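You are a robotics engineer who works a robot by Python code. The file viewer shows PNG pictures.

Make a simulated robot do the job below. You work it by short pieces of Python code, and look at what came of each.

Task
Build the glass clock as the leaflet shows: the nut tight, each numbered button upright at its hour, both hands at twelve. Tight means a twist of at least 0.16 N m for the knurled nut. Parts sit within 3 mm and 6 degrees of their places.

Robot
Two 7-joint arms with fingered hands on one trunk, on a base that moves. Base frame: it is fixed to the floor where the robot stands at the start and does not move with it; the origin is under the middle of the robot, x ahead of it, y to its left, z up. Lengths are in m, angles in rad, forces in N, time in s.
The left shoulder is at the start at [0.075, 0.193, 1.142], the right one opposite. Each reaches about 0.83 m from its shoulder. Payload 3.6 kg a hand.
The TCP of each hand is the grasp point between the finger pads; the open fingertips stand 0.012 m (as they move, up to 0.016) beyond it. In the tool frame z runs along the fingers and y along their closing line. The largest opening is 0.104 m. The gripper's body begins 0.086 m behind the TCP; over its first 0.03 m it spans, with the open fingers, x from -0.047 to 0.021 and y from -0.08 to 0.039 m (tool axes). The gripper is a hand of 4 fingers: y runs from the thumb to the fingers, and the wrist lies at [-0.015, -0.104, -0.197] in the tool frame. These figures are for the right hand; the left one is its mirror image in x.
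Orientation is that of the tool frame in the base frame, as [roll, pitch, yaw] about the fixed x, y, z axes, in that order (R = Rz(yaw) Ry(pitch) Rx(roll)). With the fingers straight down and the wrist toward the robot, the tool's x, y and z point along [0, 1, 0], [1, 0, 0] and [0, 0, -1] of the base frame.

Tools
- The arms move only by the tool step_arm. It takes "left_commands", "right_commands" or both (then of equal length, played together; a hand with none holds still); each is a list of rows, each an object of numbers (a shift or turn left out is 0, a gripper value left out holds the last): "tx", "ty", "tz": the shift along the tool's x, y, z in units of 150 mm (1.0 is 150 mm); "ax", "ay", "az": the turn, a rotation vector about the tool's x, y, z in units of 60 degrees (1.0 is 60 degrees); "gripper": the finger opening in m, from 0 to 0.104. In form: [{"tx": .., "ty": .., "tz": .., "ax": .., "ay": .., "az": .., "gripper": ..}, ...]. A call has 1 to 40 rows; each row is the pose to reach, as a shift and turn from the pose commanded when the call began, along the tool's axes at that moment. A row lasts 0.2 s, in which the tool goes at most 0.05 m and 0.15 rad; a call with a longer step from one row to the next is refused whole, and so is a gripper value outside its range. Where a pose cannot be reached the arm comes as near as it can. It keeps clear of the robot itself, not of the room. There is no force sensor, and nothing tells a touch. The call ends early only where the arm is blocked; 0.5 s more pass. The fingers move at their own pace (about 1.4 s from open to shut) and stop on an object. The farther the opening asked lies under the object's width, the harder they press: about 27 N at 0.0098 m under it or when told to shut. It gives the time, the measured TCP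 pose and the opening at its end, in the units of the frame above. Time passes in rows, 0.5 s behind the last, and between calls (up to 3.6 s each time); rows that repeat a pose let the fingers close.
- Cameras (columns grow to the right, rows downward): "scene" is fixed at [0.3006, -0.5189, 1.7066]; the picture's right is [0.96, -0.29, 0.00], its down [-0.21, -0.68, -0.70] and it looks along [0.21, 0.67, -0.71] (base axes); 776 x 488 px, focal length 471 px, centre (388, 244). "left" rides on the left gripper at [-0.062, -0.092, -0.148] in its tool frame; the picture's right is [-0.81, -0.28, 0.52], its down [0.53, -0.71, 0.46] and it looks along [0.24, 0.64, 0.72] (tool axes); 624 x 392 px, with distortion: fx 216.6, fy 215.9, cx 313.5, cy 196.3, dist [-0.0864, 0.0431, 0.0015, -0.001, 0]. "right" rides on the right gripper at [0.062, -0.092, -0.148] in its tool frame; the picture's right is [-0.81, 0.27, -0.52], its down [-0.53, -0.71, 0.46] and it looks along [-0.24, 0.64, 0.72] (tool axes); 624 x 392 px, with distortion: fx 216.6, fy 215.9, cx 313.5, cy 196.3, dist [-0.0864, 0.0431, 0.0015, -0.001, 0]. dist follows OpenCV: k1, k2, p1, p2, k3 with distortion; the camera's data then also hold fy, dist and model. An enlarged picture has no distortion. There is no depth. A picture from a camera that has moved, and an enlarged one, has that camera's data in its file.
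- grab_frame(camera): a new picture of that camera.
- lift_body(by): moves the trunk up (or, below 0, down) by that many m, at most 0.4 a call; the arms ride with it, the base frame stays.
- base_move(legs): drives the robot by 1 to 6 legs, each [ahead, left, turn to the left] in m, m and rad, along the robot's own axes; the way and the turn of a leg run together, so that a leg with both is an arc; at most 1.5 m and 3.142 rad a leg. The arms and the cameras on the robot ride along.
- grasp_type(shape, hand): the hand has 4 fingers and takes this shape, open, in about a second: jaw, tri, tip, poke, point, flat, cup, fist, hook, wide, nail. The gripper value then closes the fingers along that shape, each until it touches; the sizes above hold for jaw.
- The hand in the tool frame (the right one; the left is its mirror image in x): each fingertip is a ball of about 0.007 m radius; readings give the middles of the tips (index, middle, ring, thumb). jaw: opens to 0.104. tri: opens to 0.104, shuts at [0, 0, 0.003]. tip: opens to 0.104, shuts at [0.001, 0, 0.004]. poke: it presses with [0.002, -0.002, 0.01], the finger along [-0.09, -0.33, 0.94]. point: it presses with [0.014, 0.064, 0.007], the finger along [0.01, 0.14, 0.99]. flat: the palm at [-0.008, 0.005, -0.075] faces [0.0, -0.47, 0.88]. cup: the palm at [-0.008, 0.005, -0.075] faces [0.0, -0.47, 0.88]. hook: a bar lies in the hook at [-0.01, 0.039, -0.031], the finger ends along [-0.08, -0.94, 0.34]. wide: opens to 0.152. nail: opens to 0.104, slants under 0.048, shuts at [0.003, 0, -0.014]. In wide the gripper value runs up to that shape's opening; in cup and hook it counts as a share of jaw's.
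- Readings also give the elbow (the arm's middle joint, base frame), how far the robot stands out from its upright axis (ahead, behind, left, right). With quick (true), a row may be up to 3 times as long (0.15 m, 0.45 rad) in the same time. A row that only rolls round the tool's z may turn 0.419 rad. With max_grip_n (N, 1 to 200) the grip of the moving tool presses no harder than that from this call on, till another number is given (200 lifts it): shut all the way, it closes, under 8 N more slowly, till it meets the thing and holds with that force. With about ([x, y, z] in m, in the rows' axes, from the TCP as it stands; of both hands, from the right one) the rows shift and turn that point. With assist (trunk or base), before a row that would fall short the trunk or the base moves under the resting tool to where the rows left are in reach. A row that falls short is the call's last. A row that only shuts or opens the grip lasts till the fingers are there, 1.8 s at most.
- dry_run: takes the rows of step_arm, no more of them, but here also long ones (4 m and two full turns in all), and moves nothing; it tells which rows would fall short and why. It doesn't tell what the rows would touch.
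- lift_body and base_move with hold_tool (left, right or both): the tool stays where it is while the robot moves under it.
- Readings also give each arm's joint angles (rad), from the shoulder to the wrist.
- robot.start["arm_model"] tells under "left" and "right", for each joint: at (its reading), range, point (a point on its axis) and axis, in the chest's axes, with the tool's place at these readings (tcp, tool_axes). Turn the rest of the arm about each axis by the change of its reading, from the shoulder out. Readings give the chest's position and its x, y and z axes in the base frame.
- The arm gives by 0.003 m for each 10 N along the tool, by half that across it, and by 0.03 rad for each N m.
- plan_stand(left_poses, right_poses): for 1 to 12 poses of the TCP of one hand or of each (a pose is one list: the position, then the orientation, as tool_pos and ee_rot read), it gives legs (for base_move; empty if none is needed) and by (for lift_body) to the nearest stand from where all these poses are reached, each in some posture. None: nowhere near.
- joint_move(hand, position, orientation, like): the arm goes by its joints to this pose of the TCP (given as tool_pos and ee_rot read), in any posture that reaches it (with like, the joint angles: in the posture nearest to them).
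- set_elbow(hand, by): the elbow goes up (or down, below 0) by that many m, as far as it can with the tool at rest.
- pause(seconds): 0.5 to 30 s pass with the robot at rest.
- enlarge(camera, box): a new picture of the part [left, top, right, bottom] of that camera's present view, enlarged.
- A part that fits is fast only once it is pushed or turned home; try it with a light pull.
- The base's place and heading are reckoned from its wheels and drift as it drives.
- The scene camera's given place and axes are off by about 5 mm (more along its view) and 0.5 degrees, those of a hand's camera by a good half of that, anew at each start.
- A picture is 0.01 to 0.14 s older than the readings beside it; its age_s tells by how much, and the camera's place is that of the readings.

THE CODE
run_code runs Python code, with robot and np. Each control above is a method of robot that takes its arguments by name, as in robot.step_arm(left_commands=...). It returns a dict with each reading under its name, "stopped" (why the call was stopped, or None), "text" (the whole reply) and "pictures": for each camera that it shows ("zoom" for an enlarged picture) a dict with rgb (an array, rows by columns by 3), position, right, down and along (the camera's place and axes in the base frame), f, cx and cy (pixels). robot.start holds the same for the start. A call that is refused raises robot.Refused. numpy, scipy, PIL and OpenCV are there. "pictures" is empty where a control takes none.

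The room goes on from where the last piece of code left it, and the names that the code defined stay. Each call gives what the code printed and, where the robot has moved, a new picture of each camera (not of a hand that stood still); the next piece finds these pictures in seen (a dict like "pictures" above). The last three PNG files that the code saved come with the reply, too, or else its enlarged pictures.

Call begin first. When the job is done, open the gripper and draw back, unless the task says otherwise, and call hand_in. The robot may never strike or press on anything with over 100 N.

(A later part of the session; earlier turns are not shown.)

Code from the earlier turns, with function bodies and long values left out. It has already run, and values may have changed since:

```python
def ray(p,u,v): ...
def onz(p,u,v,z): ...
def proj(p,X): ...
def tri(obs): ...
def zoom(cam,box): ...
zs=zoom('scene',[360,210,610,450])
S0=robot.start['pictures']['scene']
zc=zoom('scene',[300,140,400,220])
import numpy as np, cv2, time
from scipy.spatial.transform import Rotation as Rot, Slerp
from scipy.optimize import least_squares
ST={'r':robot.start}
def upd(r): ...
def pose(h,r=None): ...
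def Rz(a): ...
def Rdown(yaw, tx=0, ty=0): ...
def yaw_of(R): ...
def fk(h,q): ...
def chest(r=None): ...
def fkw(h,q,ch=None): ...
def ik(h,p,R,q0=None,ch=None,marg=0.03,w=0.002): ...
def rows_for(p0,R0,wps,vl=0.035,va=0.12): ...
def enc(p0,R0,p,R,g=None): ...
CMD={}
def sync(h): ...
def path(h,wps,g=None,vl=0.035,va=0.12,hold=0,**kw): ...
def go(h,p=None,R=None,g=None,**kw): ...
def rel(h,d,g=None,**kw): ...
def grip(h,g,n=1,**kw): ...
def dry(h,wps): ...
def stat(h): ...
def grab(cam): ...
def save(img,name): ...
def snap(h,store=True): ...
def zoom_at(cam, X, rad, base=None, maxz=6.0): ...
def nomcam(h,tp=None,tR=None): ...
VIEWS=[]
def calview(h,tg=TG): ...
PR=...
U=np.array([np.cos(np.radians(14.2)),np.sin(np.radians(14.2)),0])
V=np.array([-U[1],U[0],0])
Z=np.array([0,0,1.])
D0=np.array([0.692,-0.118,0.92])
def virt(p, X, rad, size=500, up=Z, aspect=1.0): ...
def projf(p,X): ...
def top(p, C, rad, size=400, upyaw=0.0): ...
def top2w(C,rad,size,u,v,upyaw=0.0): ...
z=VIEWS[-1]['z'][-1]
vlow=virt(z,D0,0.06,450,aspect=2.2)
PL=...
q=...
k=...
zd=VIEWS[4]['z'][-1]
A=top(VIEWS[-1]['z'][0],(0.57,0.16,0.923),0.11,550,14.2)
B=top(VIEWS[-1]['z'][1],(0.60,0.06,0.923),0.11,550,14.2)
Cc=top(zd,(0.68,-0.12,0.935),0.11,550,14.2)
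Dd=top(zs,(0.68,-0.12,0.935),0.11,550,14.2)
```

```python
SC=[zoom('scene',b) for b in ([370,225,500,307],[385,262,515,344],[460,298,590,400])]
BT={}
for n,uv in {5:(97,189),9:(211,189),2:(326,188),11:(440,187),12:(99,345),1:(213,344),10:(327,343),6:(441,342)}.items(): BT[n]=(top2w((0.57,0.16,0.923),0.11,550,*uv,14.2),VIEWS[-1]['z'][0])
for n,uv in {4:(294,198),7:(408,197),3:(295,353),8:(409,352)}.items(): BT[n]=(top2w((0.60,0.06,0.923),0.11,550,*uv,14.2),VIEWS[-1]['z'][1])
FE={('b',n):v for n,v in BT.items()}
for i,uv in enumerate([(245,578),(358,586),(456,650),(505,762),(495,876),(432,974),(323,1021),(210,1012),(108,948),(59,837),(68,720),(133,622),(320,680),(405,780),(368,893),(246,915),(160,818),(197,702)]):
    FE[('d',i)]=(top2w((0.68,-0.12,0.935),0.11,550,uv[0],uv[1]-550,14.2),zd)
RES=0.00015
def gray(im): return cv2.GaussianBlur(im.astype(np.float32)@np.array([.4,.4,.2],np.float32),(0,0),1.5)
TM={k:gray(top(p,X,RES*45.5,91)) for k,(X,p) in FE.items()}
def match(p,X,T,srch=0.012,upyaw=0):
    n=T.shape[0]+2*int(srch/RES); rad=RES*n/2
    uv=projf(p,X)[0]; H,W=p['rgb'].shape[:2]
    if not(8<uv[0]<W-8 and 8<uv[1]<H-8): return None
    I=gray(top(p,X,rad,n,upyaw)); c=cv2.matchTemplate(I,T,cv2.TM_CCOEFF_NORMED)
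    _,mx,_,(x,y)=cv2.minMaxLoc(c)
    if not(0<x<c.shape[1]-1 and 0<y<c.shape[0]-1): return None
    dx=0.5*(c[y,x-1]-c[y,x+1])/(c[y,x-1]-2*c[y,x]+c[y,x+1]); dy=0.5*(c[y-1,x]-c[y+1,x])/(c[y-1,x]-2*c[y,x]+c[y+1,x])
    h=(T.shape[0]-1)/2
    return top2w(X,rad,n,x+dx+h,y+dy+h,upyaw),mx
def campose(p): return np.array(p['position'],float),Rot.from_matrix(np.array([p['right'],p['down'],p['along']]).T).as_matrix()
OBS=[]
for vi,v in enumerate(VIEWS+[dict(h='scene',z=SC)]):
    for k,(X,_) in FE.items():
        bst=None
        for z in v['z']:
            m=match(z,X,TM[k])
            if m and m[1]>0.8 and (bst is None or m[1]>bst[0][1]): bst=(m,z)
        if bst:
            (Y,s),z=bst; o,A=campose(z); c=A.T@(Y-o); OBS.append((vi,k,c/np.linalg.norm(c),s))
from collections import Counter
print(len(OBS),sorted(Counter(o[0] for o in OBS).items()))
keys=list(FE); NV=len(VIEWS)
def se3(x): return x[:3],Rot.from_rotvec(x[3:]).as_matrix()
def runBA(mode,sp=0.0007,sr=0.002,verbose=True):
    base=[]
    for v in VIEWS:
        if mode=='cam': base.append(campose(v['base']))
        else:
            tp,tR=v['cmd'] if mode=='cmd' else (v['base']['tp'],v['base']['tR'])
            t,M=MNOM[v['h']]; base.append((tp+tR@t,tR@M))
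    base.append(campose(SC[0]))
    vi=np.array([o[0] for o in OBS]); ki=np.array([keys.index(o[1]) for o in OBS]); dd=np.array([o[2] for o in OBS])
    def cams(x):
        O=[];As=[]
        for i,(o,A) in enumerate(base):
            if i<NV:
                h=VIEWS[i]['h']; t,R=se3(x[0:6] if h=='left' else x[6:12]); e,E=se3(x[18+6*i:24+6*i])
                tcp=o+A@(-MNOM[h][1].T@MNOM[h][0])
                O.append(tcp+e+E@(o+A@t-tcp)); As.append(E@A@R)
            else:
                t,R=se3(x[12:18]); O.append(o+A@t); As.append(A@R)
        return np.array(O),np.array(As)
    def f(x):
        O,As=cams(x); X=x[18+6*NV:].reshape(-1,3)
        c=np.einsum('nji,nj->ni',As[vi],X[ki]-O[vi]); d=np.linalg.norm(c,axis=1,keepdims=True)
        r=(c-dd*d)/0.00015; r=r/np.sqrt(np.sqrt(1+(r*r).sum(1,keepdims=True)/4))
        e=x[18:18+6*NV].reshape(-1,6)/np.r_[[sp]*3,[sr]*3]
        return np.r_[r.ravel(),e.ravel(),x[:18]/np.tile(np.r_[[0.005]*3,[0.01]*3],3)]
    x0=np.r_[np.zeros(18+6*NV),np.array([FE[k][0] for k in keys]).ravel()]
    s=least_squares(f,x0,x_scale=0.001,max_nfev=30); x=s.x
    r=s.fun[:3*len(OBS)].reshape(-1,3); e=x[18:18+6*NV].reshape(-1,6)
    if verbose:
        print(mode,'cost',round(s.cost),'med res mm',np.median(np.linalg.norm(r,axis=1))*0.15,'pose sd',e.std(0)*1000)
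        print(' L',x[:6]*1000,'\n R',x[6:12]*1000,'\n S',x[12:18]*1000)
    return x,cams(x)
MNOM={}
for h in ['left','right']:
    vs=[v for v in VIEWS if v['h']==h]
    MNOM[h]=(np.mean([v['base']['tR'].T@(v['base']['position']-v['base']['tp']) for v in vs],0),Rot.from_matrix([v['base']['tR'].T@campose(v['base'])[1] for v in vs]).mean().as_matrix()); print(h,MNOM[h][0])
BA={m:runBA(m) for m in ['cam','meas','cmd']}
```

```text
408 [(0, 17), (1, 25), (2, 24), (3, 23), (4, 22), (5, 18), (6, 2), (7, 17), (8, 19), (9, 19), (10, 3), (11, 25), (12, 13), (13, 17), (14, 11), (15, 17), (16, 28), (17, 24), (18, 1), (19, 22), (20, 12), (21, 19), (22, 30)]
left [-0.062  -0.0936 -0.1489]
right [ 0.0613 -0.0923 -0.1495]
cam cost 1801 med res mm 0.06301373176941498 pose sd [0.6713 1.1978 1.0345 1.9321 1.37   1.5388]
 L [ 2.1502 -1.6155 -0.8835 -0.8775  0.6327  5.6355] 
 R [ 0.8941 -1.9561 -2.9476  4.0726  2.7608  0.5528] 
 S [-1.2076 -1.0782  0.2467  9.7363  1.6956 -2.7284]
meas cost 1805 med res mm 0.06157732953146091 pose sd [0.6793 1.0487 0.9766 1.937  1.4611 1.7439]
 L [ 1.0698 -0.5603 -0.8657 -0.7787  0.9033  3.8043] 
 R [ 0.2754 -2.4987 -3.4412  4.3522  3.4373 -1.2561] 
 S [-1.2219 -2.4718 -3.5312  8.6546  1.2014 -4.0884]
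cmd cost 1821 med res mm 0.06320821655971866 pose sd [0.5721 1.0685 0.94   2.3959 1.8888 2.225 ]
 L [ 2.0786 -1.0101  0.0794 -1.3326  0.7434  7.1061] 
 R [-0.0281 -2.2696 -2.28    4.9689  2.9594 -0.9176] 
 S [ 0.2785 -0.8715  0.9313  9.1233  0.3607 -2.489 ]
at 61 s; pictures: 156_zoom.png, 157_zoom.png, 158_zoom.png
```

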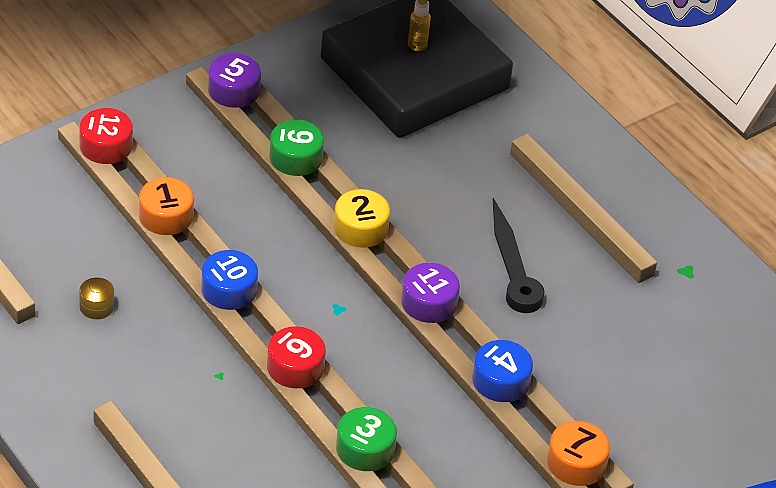

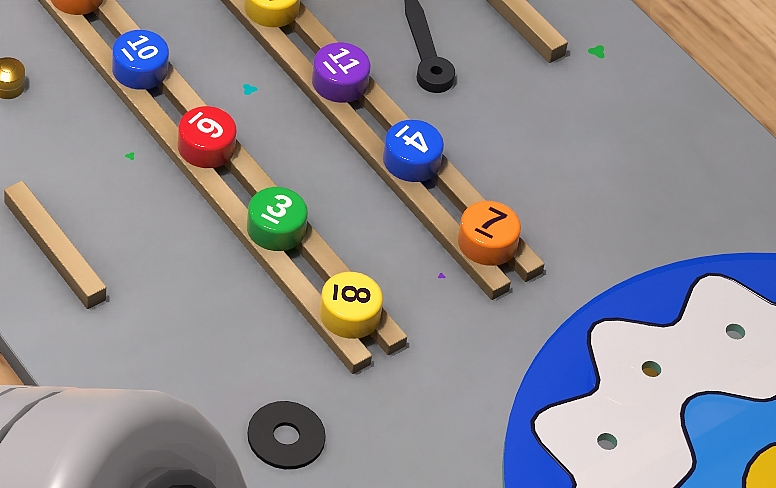

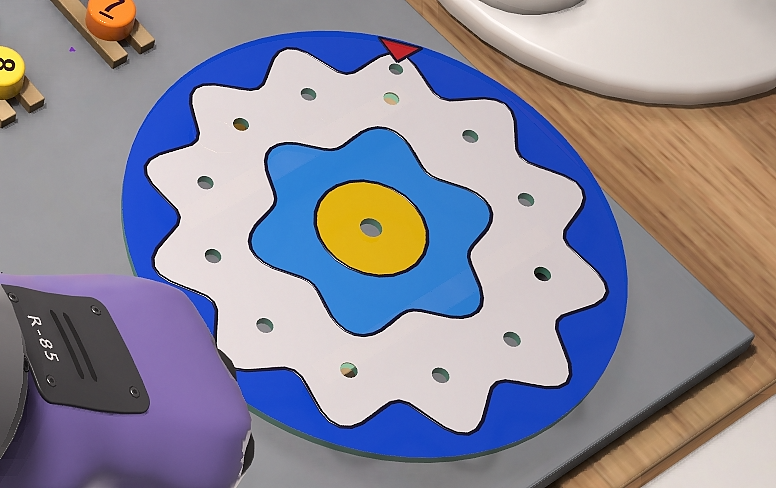

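```python
def resid(x,cs):
    O,As=cs; X=x[18+6*NV:].reshape(-1,3); out=[]
    for vi,k,d,s in OBS:
        c=As[vi].T@(X[keys.index(k)]-O[vi]); out.append(np.linalg.norm(c-d*np.linalg.norm(c)))
    return np.array(out)
r=resid(*BA['cam']); print(np.sort(r)[::-1][:25]*1000)
OBS=[o for o,e in zip(OBS,r) if e<0.0004 and o[0] not in (6,10,18)]
BA={m:runBA(m) for m in ['cam','meas','cmd']}
x,cs=BA['cam']; X=x[18+6*NV:].reshape(-1,3)
for k,p in zip(keys,X): print(k,p,round(p@U,4),round(p@V,4))
for m in BA: print(m); print((BA[m][0][18:18+6*NV].reshape(-1,6)*1000).round(1).T)
```

```text
[18.1415 15.5157 14.5791 14.4612 13.1231 12.2263 11.4323 11.087  11.0421 10.6886 10.382  10.1805  9.7028  9.5952  9.2127  8.895   8.0651  7.794
  7.0654  6.3079  5.0675  4.5544  3.3694  2.7676  2.7628]
cam cost 61 med res mm 0.04803647199643916 pose sd [0.5062 0.589  0.4489 0.7442 0.4746 0.6686]
 L [ 0.1815 -1.6263 -3.6221 -0.2247  0.4539  7.5732] 
 R [ 1.3916 -2.6613 -6.4983  4.0859  3.1601  2.8485] 
 S [-3.5645 -2.7606 -3.4281 10.6327  3.0025 -1.912 ]
meas cost 60 med res mm 0.04709686068255652 pose sd [0.5082 0.2905 0.38   0.9523 0.8024 1.0953]
 L [-0.7371 -0.5778 -3.469  -0.1214  0.686   5.8827] 
 R [ 0.8062 -3.1025 -6.7748  4.4744  3.8459  1.1577] 
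 S [-3.55   -3.8743 -7.3385  9.6377  2.5557 -3.2322]
cmd cost 70 med res mm 0.049297065928560604 pose sd [0.3286 0.3031 0.3632 1.5628 1.4419 1.6887]
 L [ 0.2418 -1.0358 -2.5184 -0.755   0.443   9.0105] 
 R [ 0.4764 -2.8574 -5.6298  5.0517  3.2602  1.392 ] 
 S [-1.935  -2.3567 -2.8036 10.0456  1.5797 -1.6381]
('b', 5) [0.5839 0.2309 0.9403] 0.6227 0.0806
('b', 9) [0.5943 0.1887 0.9403] 0.6224 0.0371
('b', 2) [0.6051 0.1461 0.9403] 0.6224 -0.0068
('b', 11) [0.6159 0.104  0.9402] 0.6226 -0.0502
('b', 12) [0.5262 0.2161 0.9403] 0.5631 0.0804
('b', 1) [0.537  0.1739 0.9403] 0.5632 0.0368
('b', 10) [0.5478 0.1317 0.9403] 0.5634 -0.0067
('b', 6) [0.5586 0.0896 0.9402] 0.5635 -0.0502
('b', 4) [0.6263 0.0616 0.9402] 0.6223 -0.0939
('b', 7) [0.637  0.0196 0.9402] 0.6224 -0.1373
('b', 3) [0.5691 0.0472 0.9402] 0.5632 -0.0939
('b', 8) [0.5798 0.0051 0.9402] 0.5634 -0.1373
('d', 0) [ 0.7683 -0.0829  0.9471] 0.7245 -0.2688
('d', 1) [ 0.7759 -0.1268  0.9472] 0.7211 -0.3133
('d', 2) [ 0.7607 -0.1704  0.9471] 0.6956 -0.3518
('d', 3) [ 0.7227 -0.1998  0.947 ] 0.6516 -0.371
('d', 4) [ 0.678  -0.2068  0.947 ] 0.6066 -0.3668
('d', 5) [ 0.6346 -0.1922  0.9469] 0.568 -0.342
('d', 6) [ 0.6061 -0.1552  0.947 ] 0.5495 -0.2992
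('d', 7) [ 0.5987 -0.1112  0.9469] 0.5531 -0.2547
('d', 8) [ 0.6134 -0.0662  0.9469] 0.5784 -0.2147
('d', 9) [ 0.6511 -0.0369  0.947 ] 0.6222 -0.1955
('d', 10) [ 0.6968 -0.029   0.947 ] 0.6684 -0.199
('d', 11) [ 0.7406 -0.0443  0.9471] 0.7071 -0.2247
('d', 12) [ 0.7365 -0.1214  0.947 ] 0.6842 -0.2984
('d', 13) [ 0.7063 -0.1635  0.9469] 0.6446 -0.3317
('d', 14) [ 0.6594 -0.1602  0.9469] 0.5999 -0.317
('d', 15) [ 0.639  -0.1157  0.9472] 0.5911 -0.2689
('d', 16) [ 0.6683 -0.0735  0.947 ] 0.6298 -0.2352
('d', 17) [ 0.7162 -0.0764  0.947 ] 0.6756 -0.2498
cam
[[-0.6 -1.2  0.6 -0.2  0.4  0.5 -0.  -0.5 -0.   0.4  0.  -0.2  0.5  0.7 -0.4  0.4 -0.6  0.9  0.  -0.1  0.3 -0.6]
 [-0.6  0.4  0.9  0.7  0.6  0.6  0.  -0.3  0.1 -0.5 -0.  -0.7  0.4 -1.3 -0.4  0.7 -1.2  0.4 -0.   0.2 -0.   0. ]
 [ 0.1  0.   0.3 -0.7  0.3  0.6  0.  -0.4  0.1 -0.7 -0.  -0.  -0.8 -0.4  0.6 -0.8  0.4 -0.   0.   0.1  0.9  0.3]
 [-1.   0.9  0.5  0.6  0.8  1.6 -0.  -1.1 -0.1 -0.5  0.  -0.7  1.1 -0.9  0.8 -0.4 -1.1  0.2 -0.   0.8 -0.3  0.3]
 [-1.1  1.1 -0.7  0.9  0.3  0.5 -0.  -0.1 -0.1 -0.1 -0.  -0.6  0.3  0.4  0.1  0.1 -0.   0.5  0.  -0.1  0.1 -0.3]
 [-0.5  0.8  0.6  1.1 -0.1 -0.5 -0.  -0.6  1.  -1.2  0.  -0.5  0.6 -0.1 -0.6  1.5  0.3 -0.7 -0.  -0.1 -0.7 -0.4]]
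meas
[[ 0.9 -0.5 -1.1  0.8  0.2 -0.2  0.  -0.3  0.1 -0.1  0.   0.3 -0.2 -0.   0.2  0.7 -1.3  0.2  0.  -0.2  0.5  0.1]
 [-0.  -0.1  0.6 -0.4 -0.2  0.4 -0.  -0.2  0.   0.6  0.  -0.  -0.2 -0.2 -0.   0.1  0.  -0.2 -0.  -0.2 -0.5  0.5]
 [-0.1  0.2  0.1  0.7 -0.3 -0.5 -0.  -0.7  0.3  0.2  0.   0.2 -0.4 -0.3 -0.4  0.7  0.2  0.5 -0.  -0.5  0.2 -0.2]
 [-0.7  1.5 -0.7 -0.3 -0.3  1.3  0.  -1.6 -0.3  0.2 -0.   1.7  1.   0.6  0.5 -1.1  1.  -2.  -0.  -0.7  0.3  0.7]
 [-1.4  0.   0.5 -1.2  1.5  0.6 -0.  -0.1 -0.2  0.   0.  -1.6  0.4 -0.4 -0.   0.2  1.6  0.9 -0.  -0.2  0.9 -1. ]
 [ 1.3  0.8  0.8 -1.2 -2.2  0.7  0.  -0.9  0.3  0.4  0.   0.  -1.3 -1.6  0.7  1.4  2.2  1.1  0.  -0.8 -1.1 -0.8]]
cmd
[[ 0.2 -0.1  0.   0.2  0.4 -0.4 -0.  -0.1 -0.3 -0.4 -0.   0.4  0.5 -0.2 -0.5  0.2 -0.3  0.7  0.  -0.6  0.1  0.3]
 [-0.5 -0.1  0.2  0.1  0.3  0.1 -0.  -0.1  0.5  0.6 -0.  -0.6 -0.5 -0.1 -0.2  0.4  0.  -0.4  0.   0.2  0.1 -0.3]
 [ 0.   0.5 -0.1  0.4 -0.8 -0.2  0.  -0.   0.1 -0.2 -0.   0.3 -0.7 -0.7  0.1  0.2  0.7  0.1 -0.   0.2  0.2 -0.1]
 [-0.4  2.8 -1.1  3.7 -2.6 -1.3  0.   0.7 -2.4  0.3  0.   0.7 -0.  -1.3 -0.7  0.1  2.3 -0.7  0.   2.4 -0.5 -1.4]
 [-1.3  2.2  0.6  2.1 -0.6  0.1  0.  -0.1 -0.   1.2 -0.  -3.9  0.9  0.7 -0.3  0.8 -0.1 -0.5 -0.   1.6  0.5 -3.6]
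 [-0.2  3.   0.2  0.2 -2.4 -1.6  0.   0.5 -1.7 -1.3 -0.   2.3  1.7  1.   3.2  1.9 -3.2 -0.8  0.  -1.2 -1.  -2. ]]
at 61 s; pictures: none, as the robot has not moved
```

```python
def fusepose(p,h):
    o,A=campose(p); t,M=MNOM[h]; R1=A@M.T; p1=o-R1@t
    R=Rot.from_matrix([R1,p['tR']]).mean(weights=[0.65,0.35]).as_matrix()
    return 0.5*(p1+p['tp']),R
_bk=[v.get('cmd') for v in VIEWS]
for v in VIEWS: v['cmd']=fusepose(v['base'],v['h'])
x,cs=runBA('cmd',sp=0.0004,sr=0.001)
for v,c in zip(VIEWS,_bk): v['cmd']=c
X=x[18+6*NV:].reshape(-1,3); FX={k:p for k,p in zip(keys,X)}; print(FX[('b',5)],FX[('b',8)],FX[('d',0)])
MC={}
for h,i in (('left',0),('right',6)):
    t,M=MNOM[h]; dt,dR=se3(x[i:i+6]); MC[h]=(t+M@dt,M@dR); print(h,MC[h][0])
SCAM=[cs[0][-1].copy(),cs[1][-1].copy()]
def setpose(p,o,A):
    q=dict(p); q.update(position=o,right=A[:,0],down=A[:,1],along=A[:,2]); return q
def fix(p,h=None):
    h=h or p['cam']
    if h=='scene': q=setpose(p,*SCAM)
    else:
        tp,tR=fusepose(p,h); t,M=MC[h]; q=setpose(p,tp+tR@t,tR@M); q['fp'],q['fR']=tp,tR
    q['cam']=h; return q
def see(cam,X,rad):
    z=zoom_at(cam,X,rad); return None if z is None else fix(z)
def full(cam):
    if cam=='scene': return fix(grab('scene'),'scene')
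    return fix(snap(cam,False),cam)
def vfix(vi,z): return setpose(z,cs[0][vi],cs[1][vi])
lo=fix(VIEWS[10]['z'][-1]); vlow=virt(lo,(0.66,-0.09,0.935),0.04,450,aspect=2.6)
im=vlow['rgb'].copy()
DC=np.mean([FX[('d',i)] for i in range(12)],0); print(DC)
def drawc(im,p,C,r,col=(255,0,0),n=120,dots=True):
    a=np.linspace(0,2*np.pi,n,endpoint=False); uv=projf(p,np.array(C)+r*np.c_[np.cos(a),np.sin(a),0*a])
    for u,v in uv: cv2.circle(im,(int(round(u*16)),int(round(v*16))),10,col,-1,cv2.LINE_AA,4)
drawc(im,vlow,DC,0.095); drawc(im,vlow,DC-[0,0,0.004],0.095,(255,255,0))
s2=fix(SC[2],'scene'); T=top(s2,DC,0.11,550,14.2); T2=top(vfix(4,zd),DC,0.11,550,14.2)
save(im,'a.png'); save(np.hstack([T,T2]),'b.png')
```

```text
cmd cost 70 med res mm 0.050365560948715526 pose sd [0.3448 0.3395 0.2265 0.4493 0.3163 0.5367]
 L [-0.43   -1.2246 -3.911  -0.081   0.3088  7.0721] 
 R [ 1.2446 -2.9386 -6.9616  4.3503  3.698   2.3117] 
 S [-3.9349 -3.3171 -6.019  10.3616  3.1225 -2.5373]
[0.5842 0.232  0.9397] [0.5801 0.0054 0.9398] [ 0.7693 -0.0828  0.9468]
left [-0.0632 -0.0951 -0.1525]
right [ 0.0635 -0.0943 -0.1565]
[ 0.688  -0.1186  0.9467]
at 61 s; pictures: a.png, b.png
```

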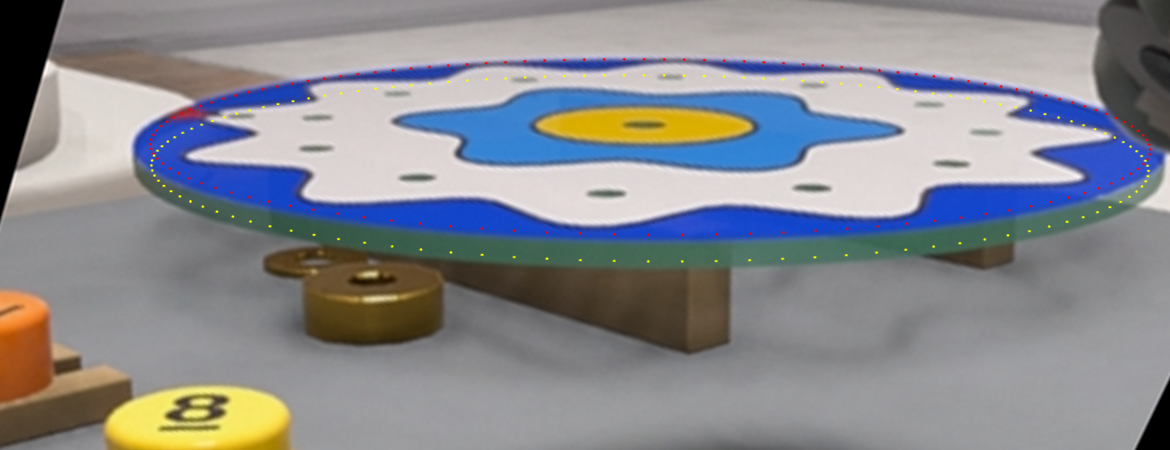

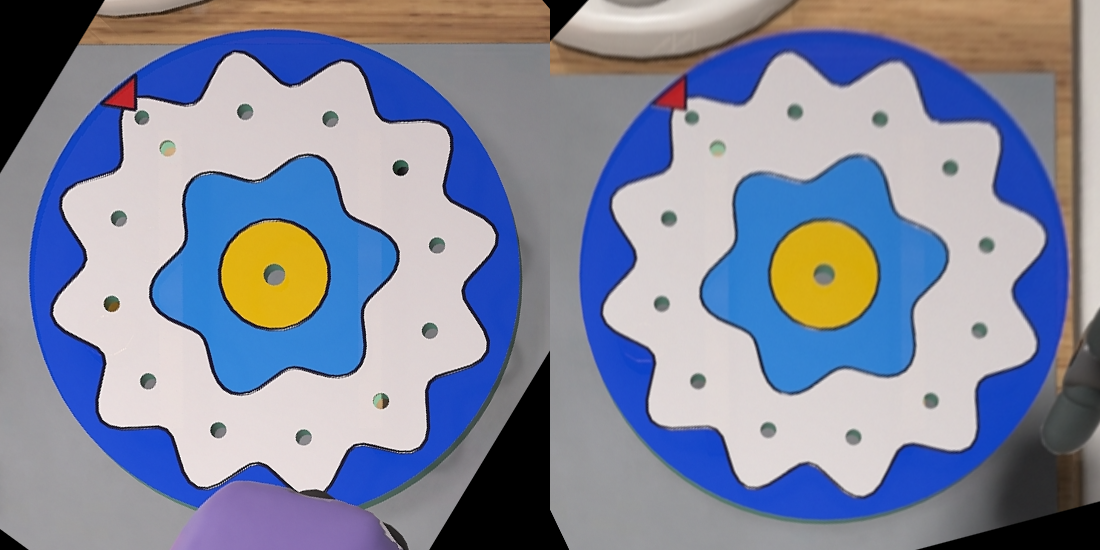

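```python
def UV(u,v,z): return u*U+v*V+z*Z
def uvz(p): return np.array([p@U,p@V,p[2]])
go('left',[0.58,0.29,1.03],Rdown(14),hold=2); m1=see('left',(0.655,0.215,0.94),0.045); ms=see('scene',(0.655,0.215,0.94),0.045)
go('left',[0.46,0.42,1.06],Rdown(20)); go('left',[0.44,0.52,1.03],Rdown(35),hold=2); stat('left')
c1=see('left',(0.49,0.47,0.94),0.095); cs1=see('scene',(0.49,0.47,0.94),0.09)
save(np.hstack([m1['rgb'],cv2.resize(ms['rgb'],(624,m1['rgb'].shape[0]))]),'a.png'); save(c1['rgb'],'b.png'); print(m1['rgb'].shape,ms['rgb'].shape,c1['rgb'].shape)
```

```text
left p=[0.4405 0.5212 1.0297] yaw=34.7 z=[ 0.003 -0.    -1.   ] w=0.0303 q=[ 1.8   1.7  -1.04  1.89  1.21 -1.34  0.83] elb=[0.07 0.5  1.16] e=[ 0.5  1.2 -0.3] ea=[-0.01 -0.19 -0.32]
(388, 624, 3) (488, 776, 3) (388, 624, 3)
at 65 s; pictures: scene, left, a.png, b.png
```

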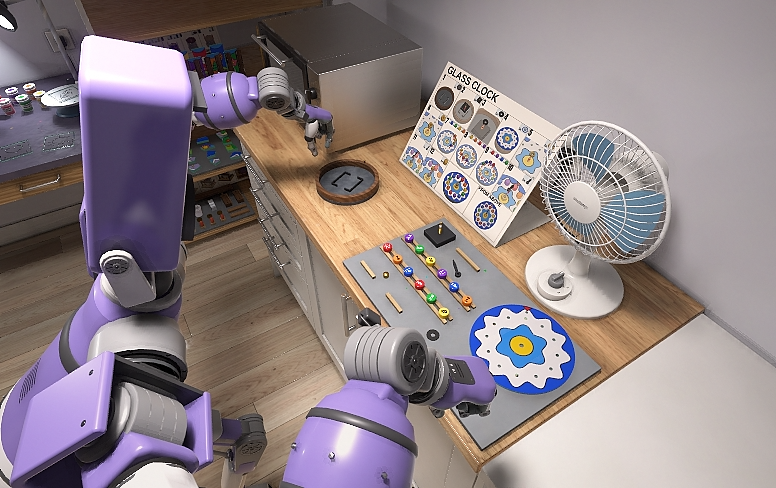

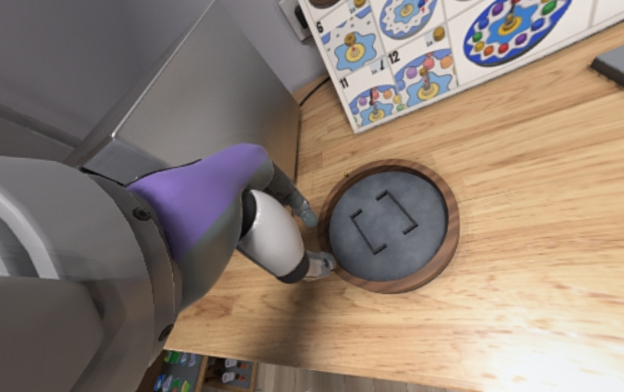

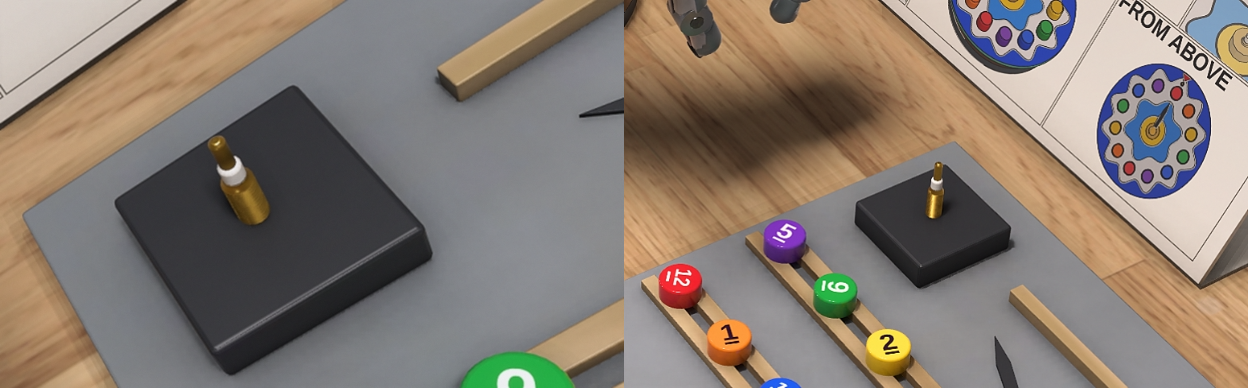

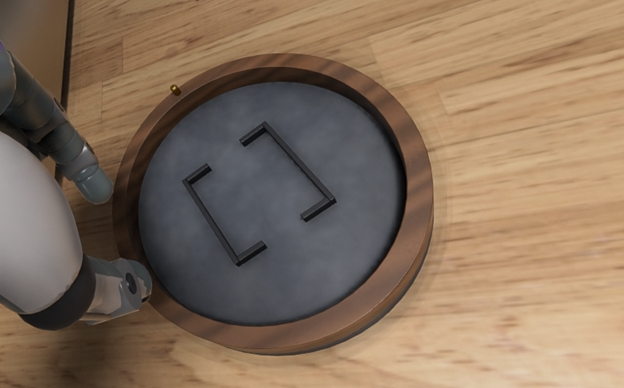

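```python
k=776/624
def s_(u,v): return ((u-624+.5)*k-.5,(v+.5)*488/388-.5)
for n,a,b in [('tip',(217,142),(939,164)),('white_top',(230,166),(937,180)),('base',(253,211),(934,213)),('c_far_l',(115,203),(942,165)),('c_far_r',(294,86),(1012,228)),('c_near_r',(424,229),(920,270)),('c_near_l',(218,349),(856,207)),('bot_near_r',(432,257),(921,287)),('strip',(459,100),(1018,307))]:
    X,e=tri([(m1,*a),(ms,*s_(*b))]); print(n,uvz(X),e*1000)
c2=see('left',(0.49,0.47,0.93),0.05); cs2=fix(zc,'scene')
for n,a,b in [('pin',(174,88),(477,123)),('cr_12L',(182,180),(359,191)),('cr_12R',(265,121),(470,237)),('cr_6R',(336,198),(388,306)),('cr_6L',(238,258),(275,262))]:
    X,e=tri([(c1,*a),(cs2,*b)]); print(n,X,uvz(X),e*1000)
fl=full('left'); fs=fix(S0,'scene')
for n,a,b in [('mwtop',(113,136),(320,76)),('leafL',(355,134),(400,160))]:
    X,e=tri([(fl,*a),(fs,*b)]); print(n,X,uvz(X),e*1000)
save(np.hstack([top(c1,(0.49,0.47,0.934),0.1,600,41),top(cs2,(0.49,0.47,0.934),0.1,600,41)]),'a.png')
save(np.hstack([top(m1,(0.655,0.215,0.937),0.05,500,14.2),top(ms,(0.655,0.215,0.937),0.05,500,14.2)]),'b.png')
```

```text
tip [0.6939 0.0572 0.9709] [0.582 0.582]
white_top [0.6938 0.0572 0.9603] [0.6075 0.6075]
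base [0.6944 0.0574 0.9374] [0.6218 0.6218]
c_far_l [0.7196 0.085  0.9369] [0.2318 0.2318]
c_far_r [0.7219 0.03   0.9356] [0.8582 0.8582]
c_near_r [0.6666 0.0297 0.9355] [0.1582 0.1582]
c_near_l [0.6665 0.0833 0.9351] [0.4351 0.4351]
bot_near_r [0.6674 0.0298 0.9223] [1.2989 1.2989]
strip [ 0.704  -0.0015  0.9163] [1.0233 1.0233]
pin [0.5605 0.5529 0.9474] [0.679  0.3985 0.9474] [0.6693 0.6693]
cr_12L [0.5022 0.5448 0.9278] [0.6205 0.405  0.9278] [0.1256 0.1256]
cr_12R [0.542  0.4969 0.9276] [0.6473 0.3487 0.9276] [0.0947 0.0947]
cr_6R [0.4934 0.4557 0.93  ] [0.5901 0.3207 0.93  ] [0.5898 0.5898]
cr_6L [0.4552 0.5028 0.929 ] [0.5646 0.3757 0.929 ] [1.4461 1.4461]
mwtop [0.4711 0.6386 1.1678] [0.6133 0.5036 1.1678] [1.9976 1.9976]
leafL [0.6716 0.5709 0.9131] [0.7912 0.3887 0.9131] [1.1296 1.1296]
at 65 s; pictures: a.png, b.png
```

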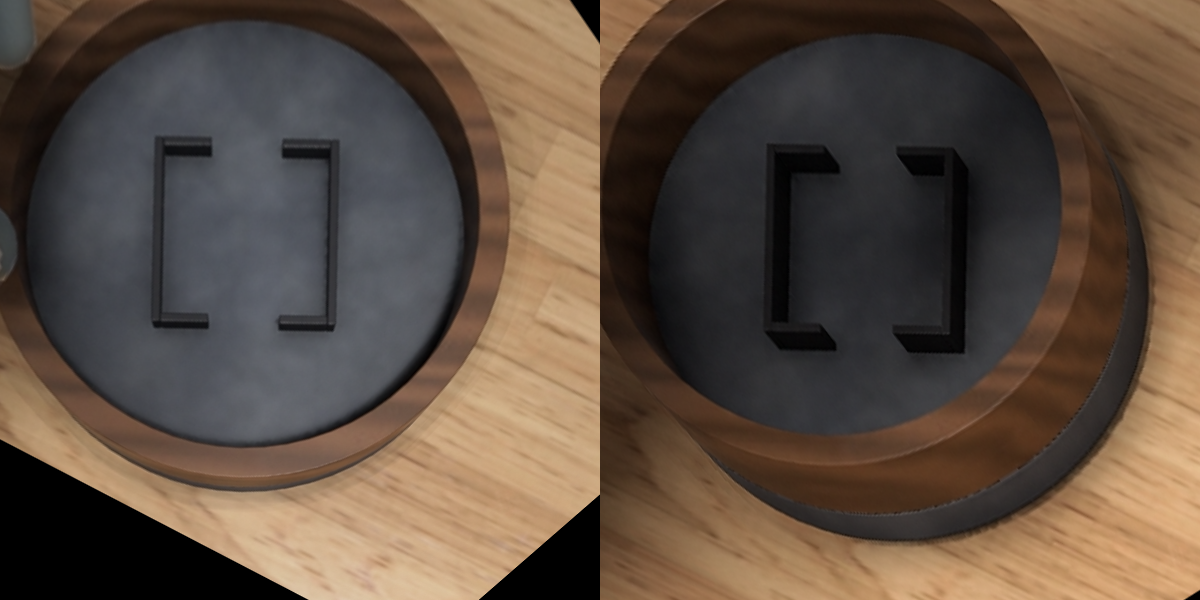

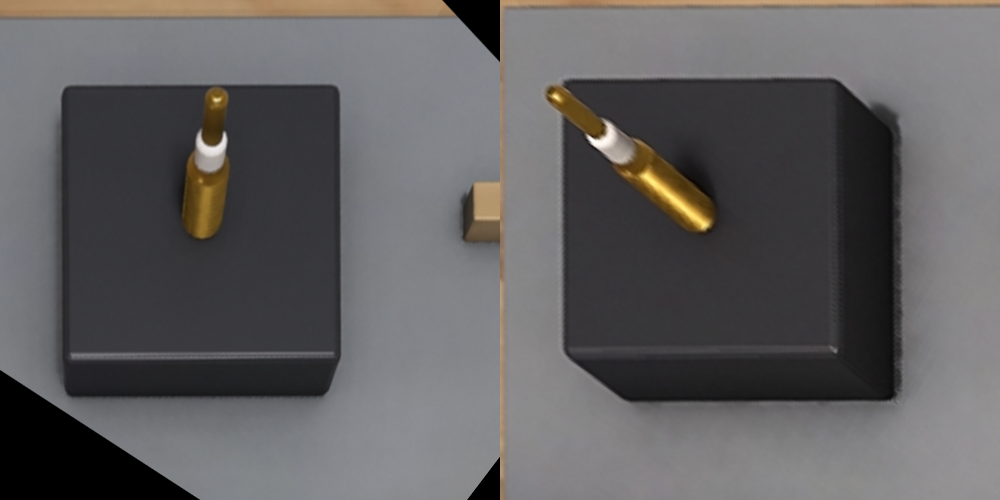

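```python
def gam(im,g=0.6): return (255*(im/255.)**g).astype(np.uint8)
def mark(im,p,X,col=(255,0,0),r=5):
    for u,v in projf(p,X):
        if abs(u)<5000 and abs(v)<5000:
            u,v=int(round(u*16)),int(round(v*16))
            cv2.line(im,(u-r*16,v),(u+r*16,v),col,1,cv2.LINE_AA,4); cv2.line(im,(u,v-r*16),(u,v+r*16),col,1,cv2.LINE_AA,4)
def grid(im,rad,step=0.005,col=(255,255,0)):
    im=im.copy(); n=im.shape[0]; s=2*rad/n; k=int(rad/step)
    for i in range(-k,k+1):
        for j in range(-k,k+1):
            u=(n-1)/2+i*step/s; v=(n-1)/2+j*step/s
            cv2.circle(im,(int(u*16),int(v*16)),24 if (i==0 and j==0) else 10,(255,0,0) if (i==0 or j==0) else col,-1,cv2.LINE_AA,4)
    return im
CC=np.array([0.4983,0.5003,0.9285])
save(np.hstack([grid(gam(top(p,CC,0.04,640,40)),0.04) for p in (c2,cs1)]),'a.png')
```

```text
at 65 s; pictures: a.png
```

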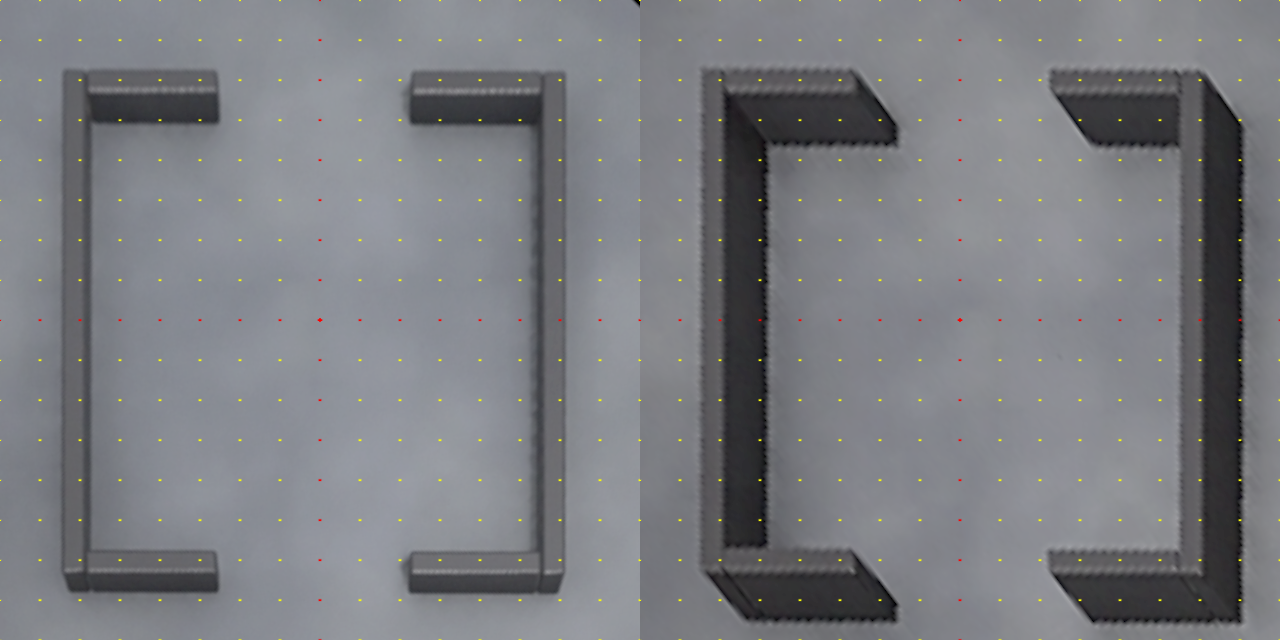

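```python
CC=np.array([0.4977,0.5006,0.9285]); CY=39.9
MV=UV(0.6938,0.0572,0.9365)
go('left',[0.47,0.38,1.06],Rdown(20))
upd(robot.grasp_type(shape='tri',hand='left')); grip('left',0.068)
go('left',MV+[0,0,0.08],Rdown(14.3)); go('left',MV+[0,0,0.022],hold=2); stat('left'); print(ST['r']['left_fingertips'])
def tips(h,r=None):
    r=r or ST['r']; p,R=pose(h,r); return p+np.array(r[h+'_fingertips'])@R.T
def panel(ps,X,rad,size=420,pts=None,asp=1.0,name='a.png',g=0.85):
    ims=[]
    for p in ps:
        if p is None: continue
        v=virt(p,X,rad,size,aspect=asp); im=gam(v['rgb'],g)
        if pts is not None: mark(im,v,pts)
        v['rgb']=im; ims.append(v)
    if name: save(np.hstack([v['rgb'] for v in ims]),name)
    return ims
X=MV+[0,0,0.02]
ps=[see('left',X,0.07),see('scene',X,0.07),see('right',X,0.07)]
_=panel(ps,X,0.06,500,np.vstack([tips('left')[[0,1,3]],MV+[0,0,0.0344]]))
```

```text
left p=[0.6584 0.2256 0.9585] yaw=14.5 z=[-0.002  0.005 -1.   ] w=0.0677 q=[ 1.88  0.72 -1.21  1.5   0.86 -1.41  0.96] elb=[0.32 0.38 1.1 ] e=[-0.2 -0.   0. ] ea=[0.27 0.1  0.21]
[[-0.0091, 0.0406, 0.0042], [0.0094, 0.0415, 0.0036], [0.025, -0.0068, -0.0551], [0.0, -0.0421, 0.0028]]
at 72 s; pictures: scene, left, a.png
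```

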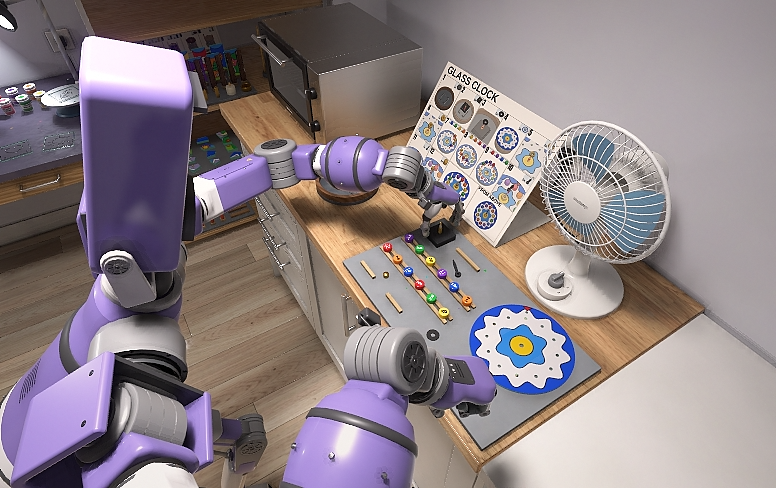

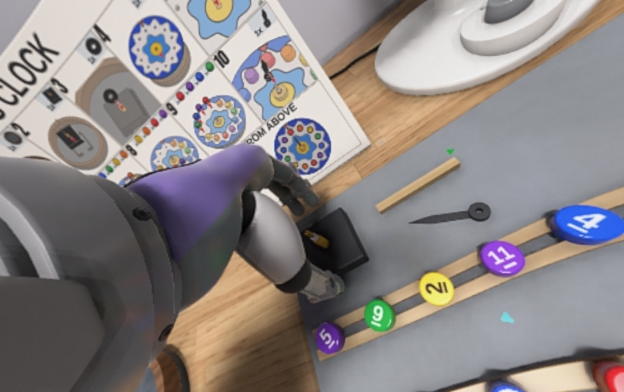

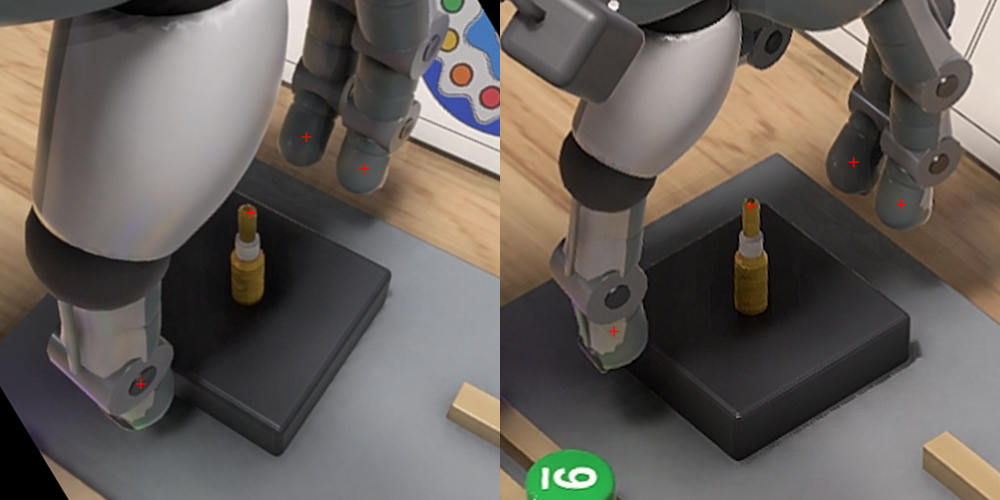

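```python
go('left',MV+[0,0,-0.0005],vl=0.008,hold=1); stat('left')
r=grip('left',0.0,max_grip_n=10); stat('left'); print(r['left_fingertips'])
r=grip('left',0.0,n=3); stat('left')
rel('left',[0,0,0.03],vl=0.008,hold=1); stat('left'); print(ST['r']['left_fingertips'])
X=MV+[0,0,0.04]
ps=[see('left',X,0.055),see('scene',X,0.055)]
vs=panel(ps,X,0.05,560,MV+[0,0,0.0344+0.03])
```

```text
left p=[0.6593 0.226  0.9363] yaw=14.5 z=[-0.001  0.003 -1.   ] w=0.0677 q=[ 1.84  0.73 -1.21  1.49  0.83 -1.37  0.98] elb=[0.32 0.38 1.09] e=[0.7 0.4 0.3] ea=[0.16 0.08 0.21]
left p=[0.6593 0.2262 0.9364] yaw=14.5 z=[-0.001  0.003 -1.   ] w=0.0505 q=[ 1.84  0.73 -1.21  1.49  0.83 -1.37  0.98] elb=[0.32 0.38 1.09] e=[0.7 0.6 0.4] ea=[0.16 0.08 0.21]
[[-0.0097, 0.0325, 0.0041], [0.0091, 0.0318, 0.0039], [0.0248, -0.0076, -0.0606], [0.0, -0.034, 0.0034]]
left p=[0.6593 0.2262 0.9364] yaw=14.5 z=[-0.001  0.003 -1.   ] w=0.0505 q=[ 1.84  0.73 -1.21  1.49  0.83 -1.37  0.98] elb=[0.32 0.38 1.09] e=[0.7 0.6 0.4] ea=[0.16 0.08 0.21]
left p=[0.6597 0.2262 0.9679] yaw=14.5 z=[-0.001  0.003 -1.   ] w=0.0505 q=[ 1.9   0.72 -1.21  1.49  0.87 -1.42  0.96] elb=[0.32 0.38 1.11] e=[1.1 0.6 1.9] ea=[0.16 0.08 0.21]
[[-0.0097, 0.0325, 0.0041], [0.0091, 0.0318, 0.0039], [0.0249, -0.0052, -0.0647], [0.0001, -0.035, 0.0027]]
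at 76 s; pictures: scene, left, a.png
```

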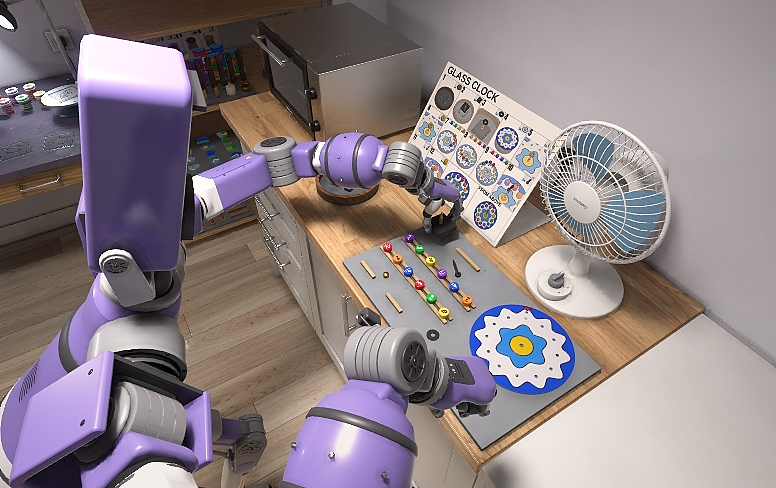

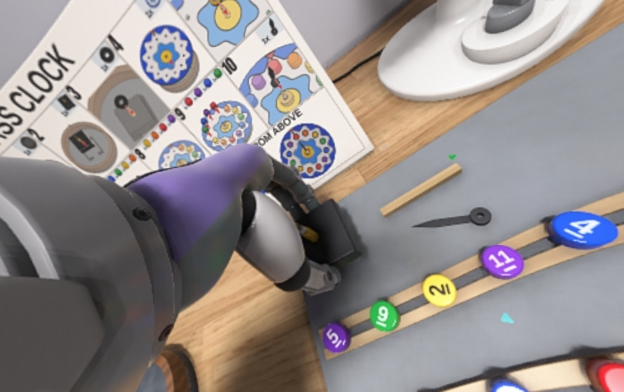

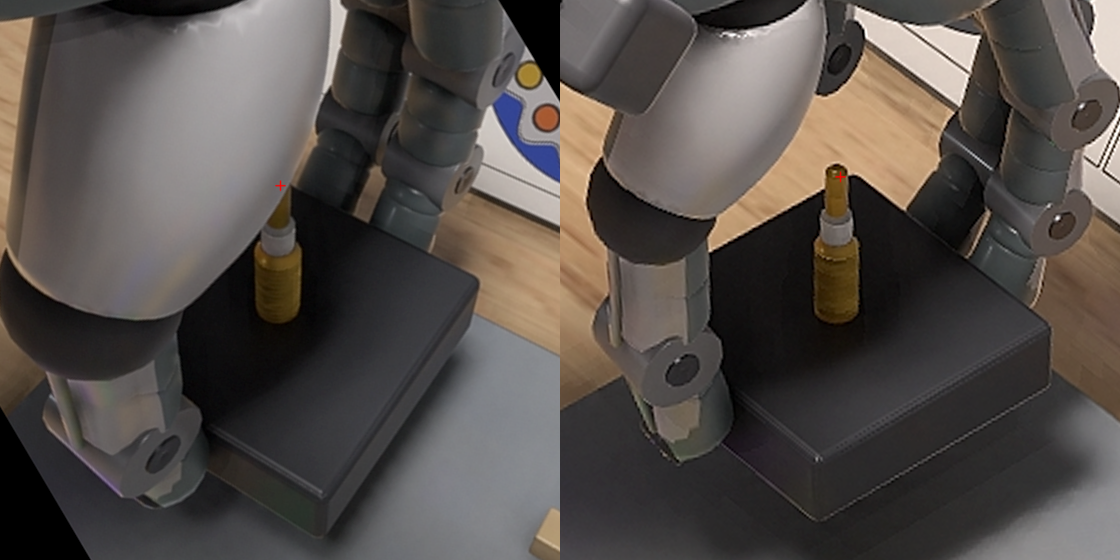

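```python
path('left',[(MV+[0,0,0.075],Rdown(14.3)),((0.55,0.38,1.01),Rdown(30)),((CC[0],CC[1],1.0),Rdown(CY))],vl=0.025)
go('left',[CC[0],CC[1],0.9475],vl=0.012,hold=2); stat('left')
def boxpts(C,yaw,half,z=None):
    C=np.array(C,float); R=Rz(yaw); P=np.array([C+R@[a*half,b*half,0] for a,b in ((1,1),(1,-1),(-1,-1),(-1,1))])
    if z is not None: P[:,2]=z
    return P
def poly(im,p,P,col=(255,0,0),closed=True):
    cv2.polylines(im,[np.round(projf(p,P)*16).astype(np.int32)],closed,col,1,cv2.LINE_AA,4)
X=CC+[0,0,0.015]
ps=[see('left',X,0.05),see('scene',X,0.05)]
vs=panel(ps,X,0.045,620,name=None,g=0.6)
for v in vs:
    poly(v['rgb'],v,boxpts(CC,CY,0.0314),(0,255,0)); poly(v['rgb'],v,boxpts(CC,CY,0.0275,0.948),(255,0,0)); mark(v['rgb'],v,[[CC[0],CC[1],0.948+0.0344],[CC[0],CC[1],0.948]])
save(np.hstack([v['rgb'] for v in vs]),'a.png')
```

```text
left p=[0.4978 0.5009 0.9471] yaw=39.9 z=[ 0.    -0.003 -1.   ] w=0.0496 q=[ 1.64  1.5  -1.1   1.8   0.99 -1.26  1.07] elb=[0.12 0.5  1.13] e=[ 0.1  0.3 -0.4] ea=[-0.15 -0.   -0.01]
at 81 s; pictures: scene, left, a.png
```

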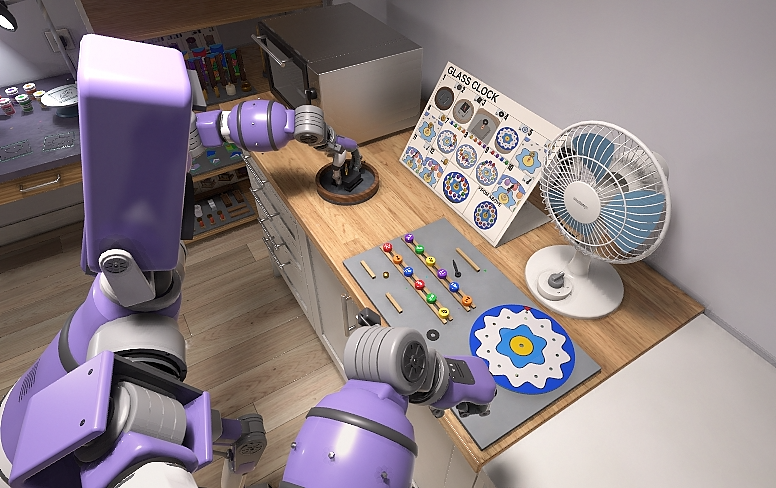

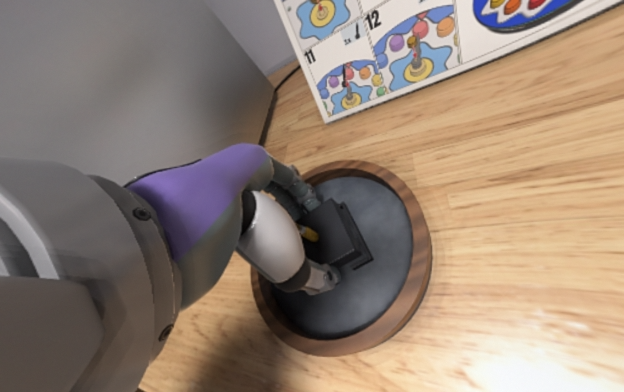

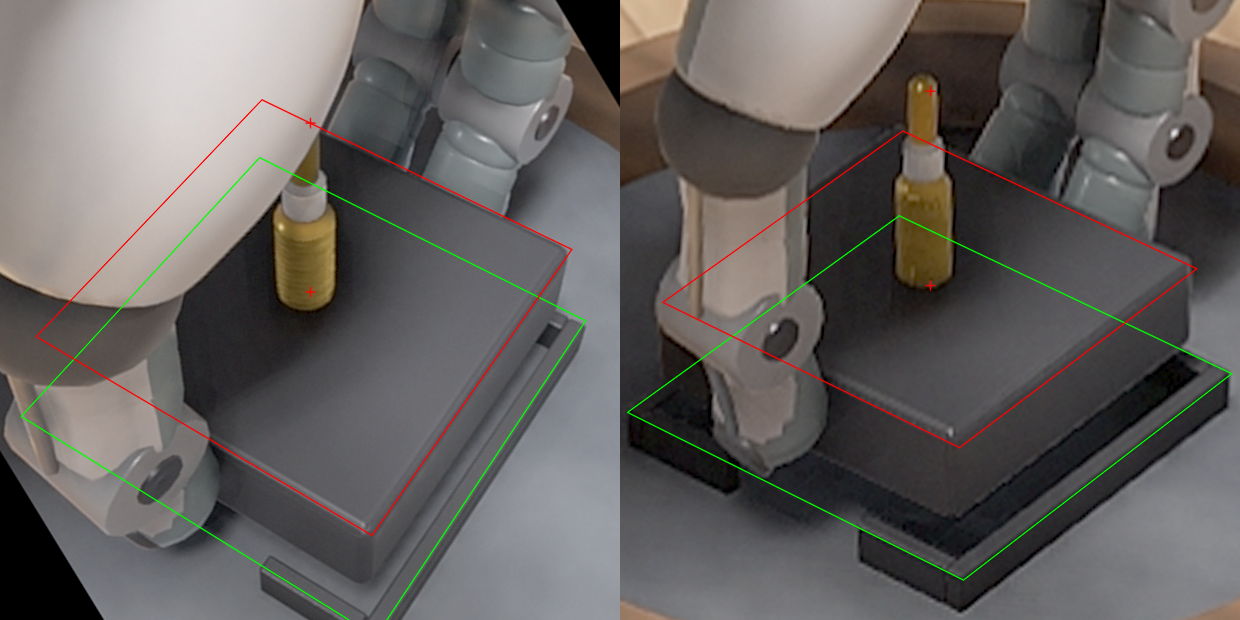

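```python
L,S=vs
b,e=tri([(L,305,286),(S,924-620,270)]); print('base',b-CC,e)
c,e=tri([(L,368,527),(S,953-620,434)]); print('corner',c-boxpts(CC,CY,0.0268)[2],e)
c2_,e=tri([(L,566,250),(S,1187-620,262)]); print('corner',c2_-boxpts(CC,CY,0.0268)[1],e)
k,e=tri([(L,268,559),(S,860-620,528)]); print('cradle end',k-(CC+Rz(CY)@[-0.0284,-0.012,0]),k-(CC+Rz(CY)@[-0.0314,-0.012,0]),e)
```

```text
base [-0.0013 -0.0019  0.0238] [0. 0.]
corner [-0.0008 -0.0009  0.0219] [0.0002 0.0002]
corner [-0.0009 -0.0017  0.022 ] [0.0001 0.0001]
cradle end [-0.0012 -0.0013 -0.0008] [ 0.0011  0.0006 -0.0008] [0.0006 0.0006]
at 81 s; pictures: none, as the robot has not moved
```

```python
rel('left',[0.0009,0.0014,-0.003],hold=1)
rel('left',[0,0,-0.009],vl=0.002,hold=1); stat('left')
ps=[see('left',X,0.05),see('scene',X,0.05)]
vs=panel(ps,X,0.045,560,name=None,g=0.6)
for v in vs:
    poly(v['rgb'],v,boxpts(CC,CY,0.0314),(0,255,0)); poly(v['rgb'],v,boxpts(CC,CY,0.0275,0.938),(255,0,0)); mark(v['rgb'],v,[[CC[0],CC[1],0.938+0.0344],[CC[0],CC[1],0.938]])
save(np.hstack([v['rgb'] for v in vs]),'a.png')
```

```text
left p=[0.5004 0.5018 0.9404] yaw=39.8 z=[ 0.009  0.002 -1.   ] w=0.0496 q=[ 1.62  1.5  -1.1   1.8   0.97 -1.23  1.09] elb=[0.13 0.5  1.14] e=[ 1.8 -0.2  4.9] ea=[ 0.14 -0.52 -0.07]
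at 83 s; pictures: scene, left, a.png
```

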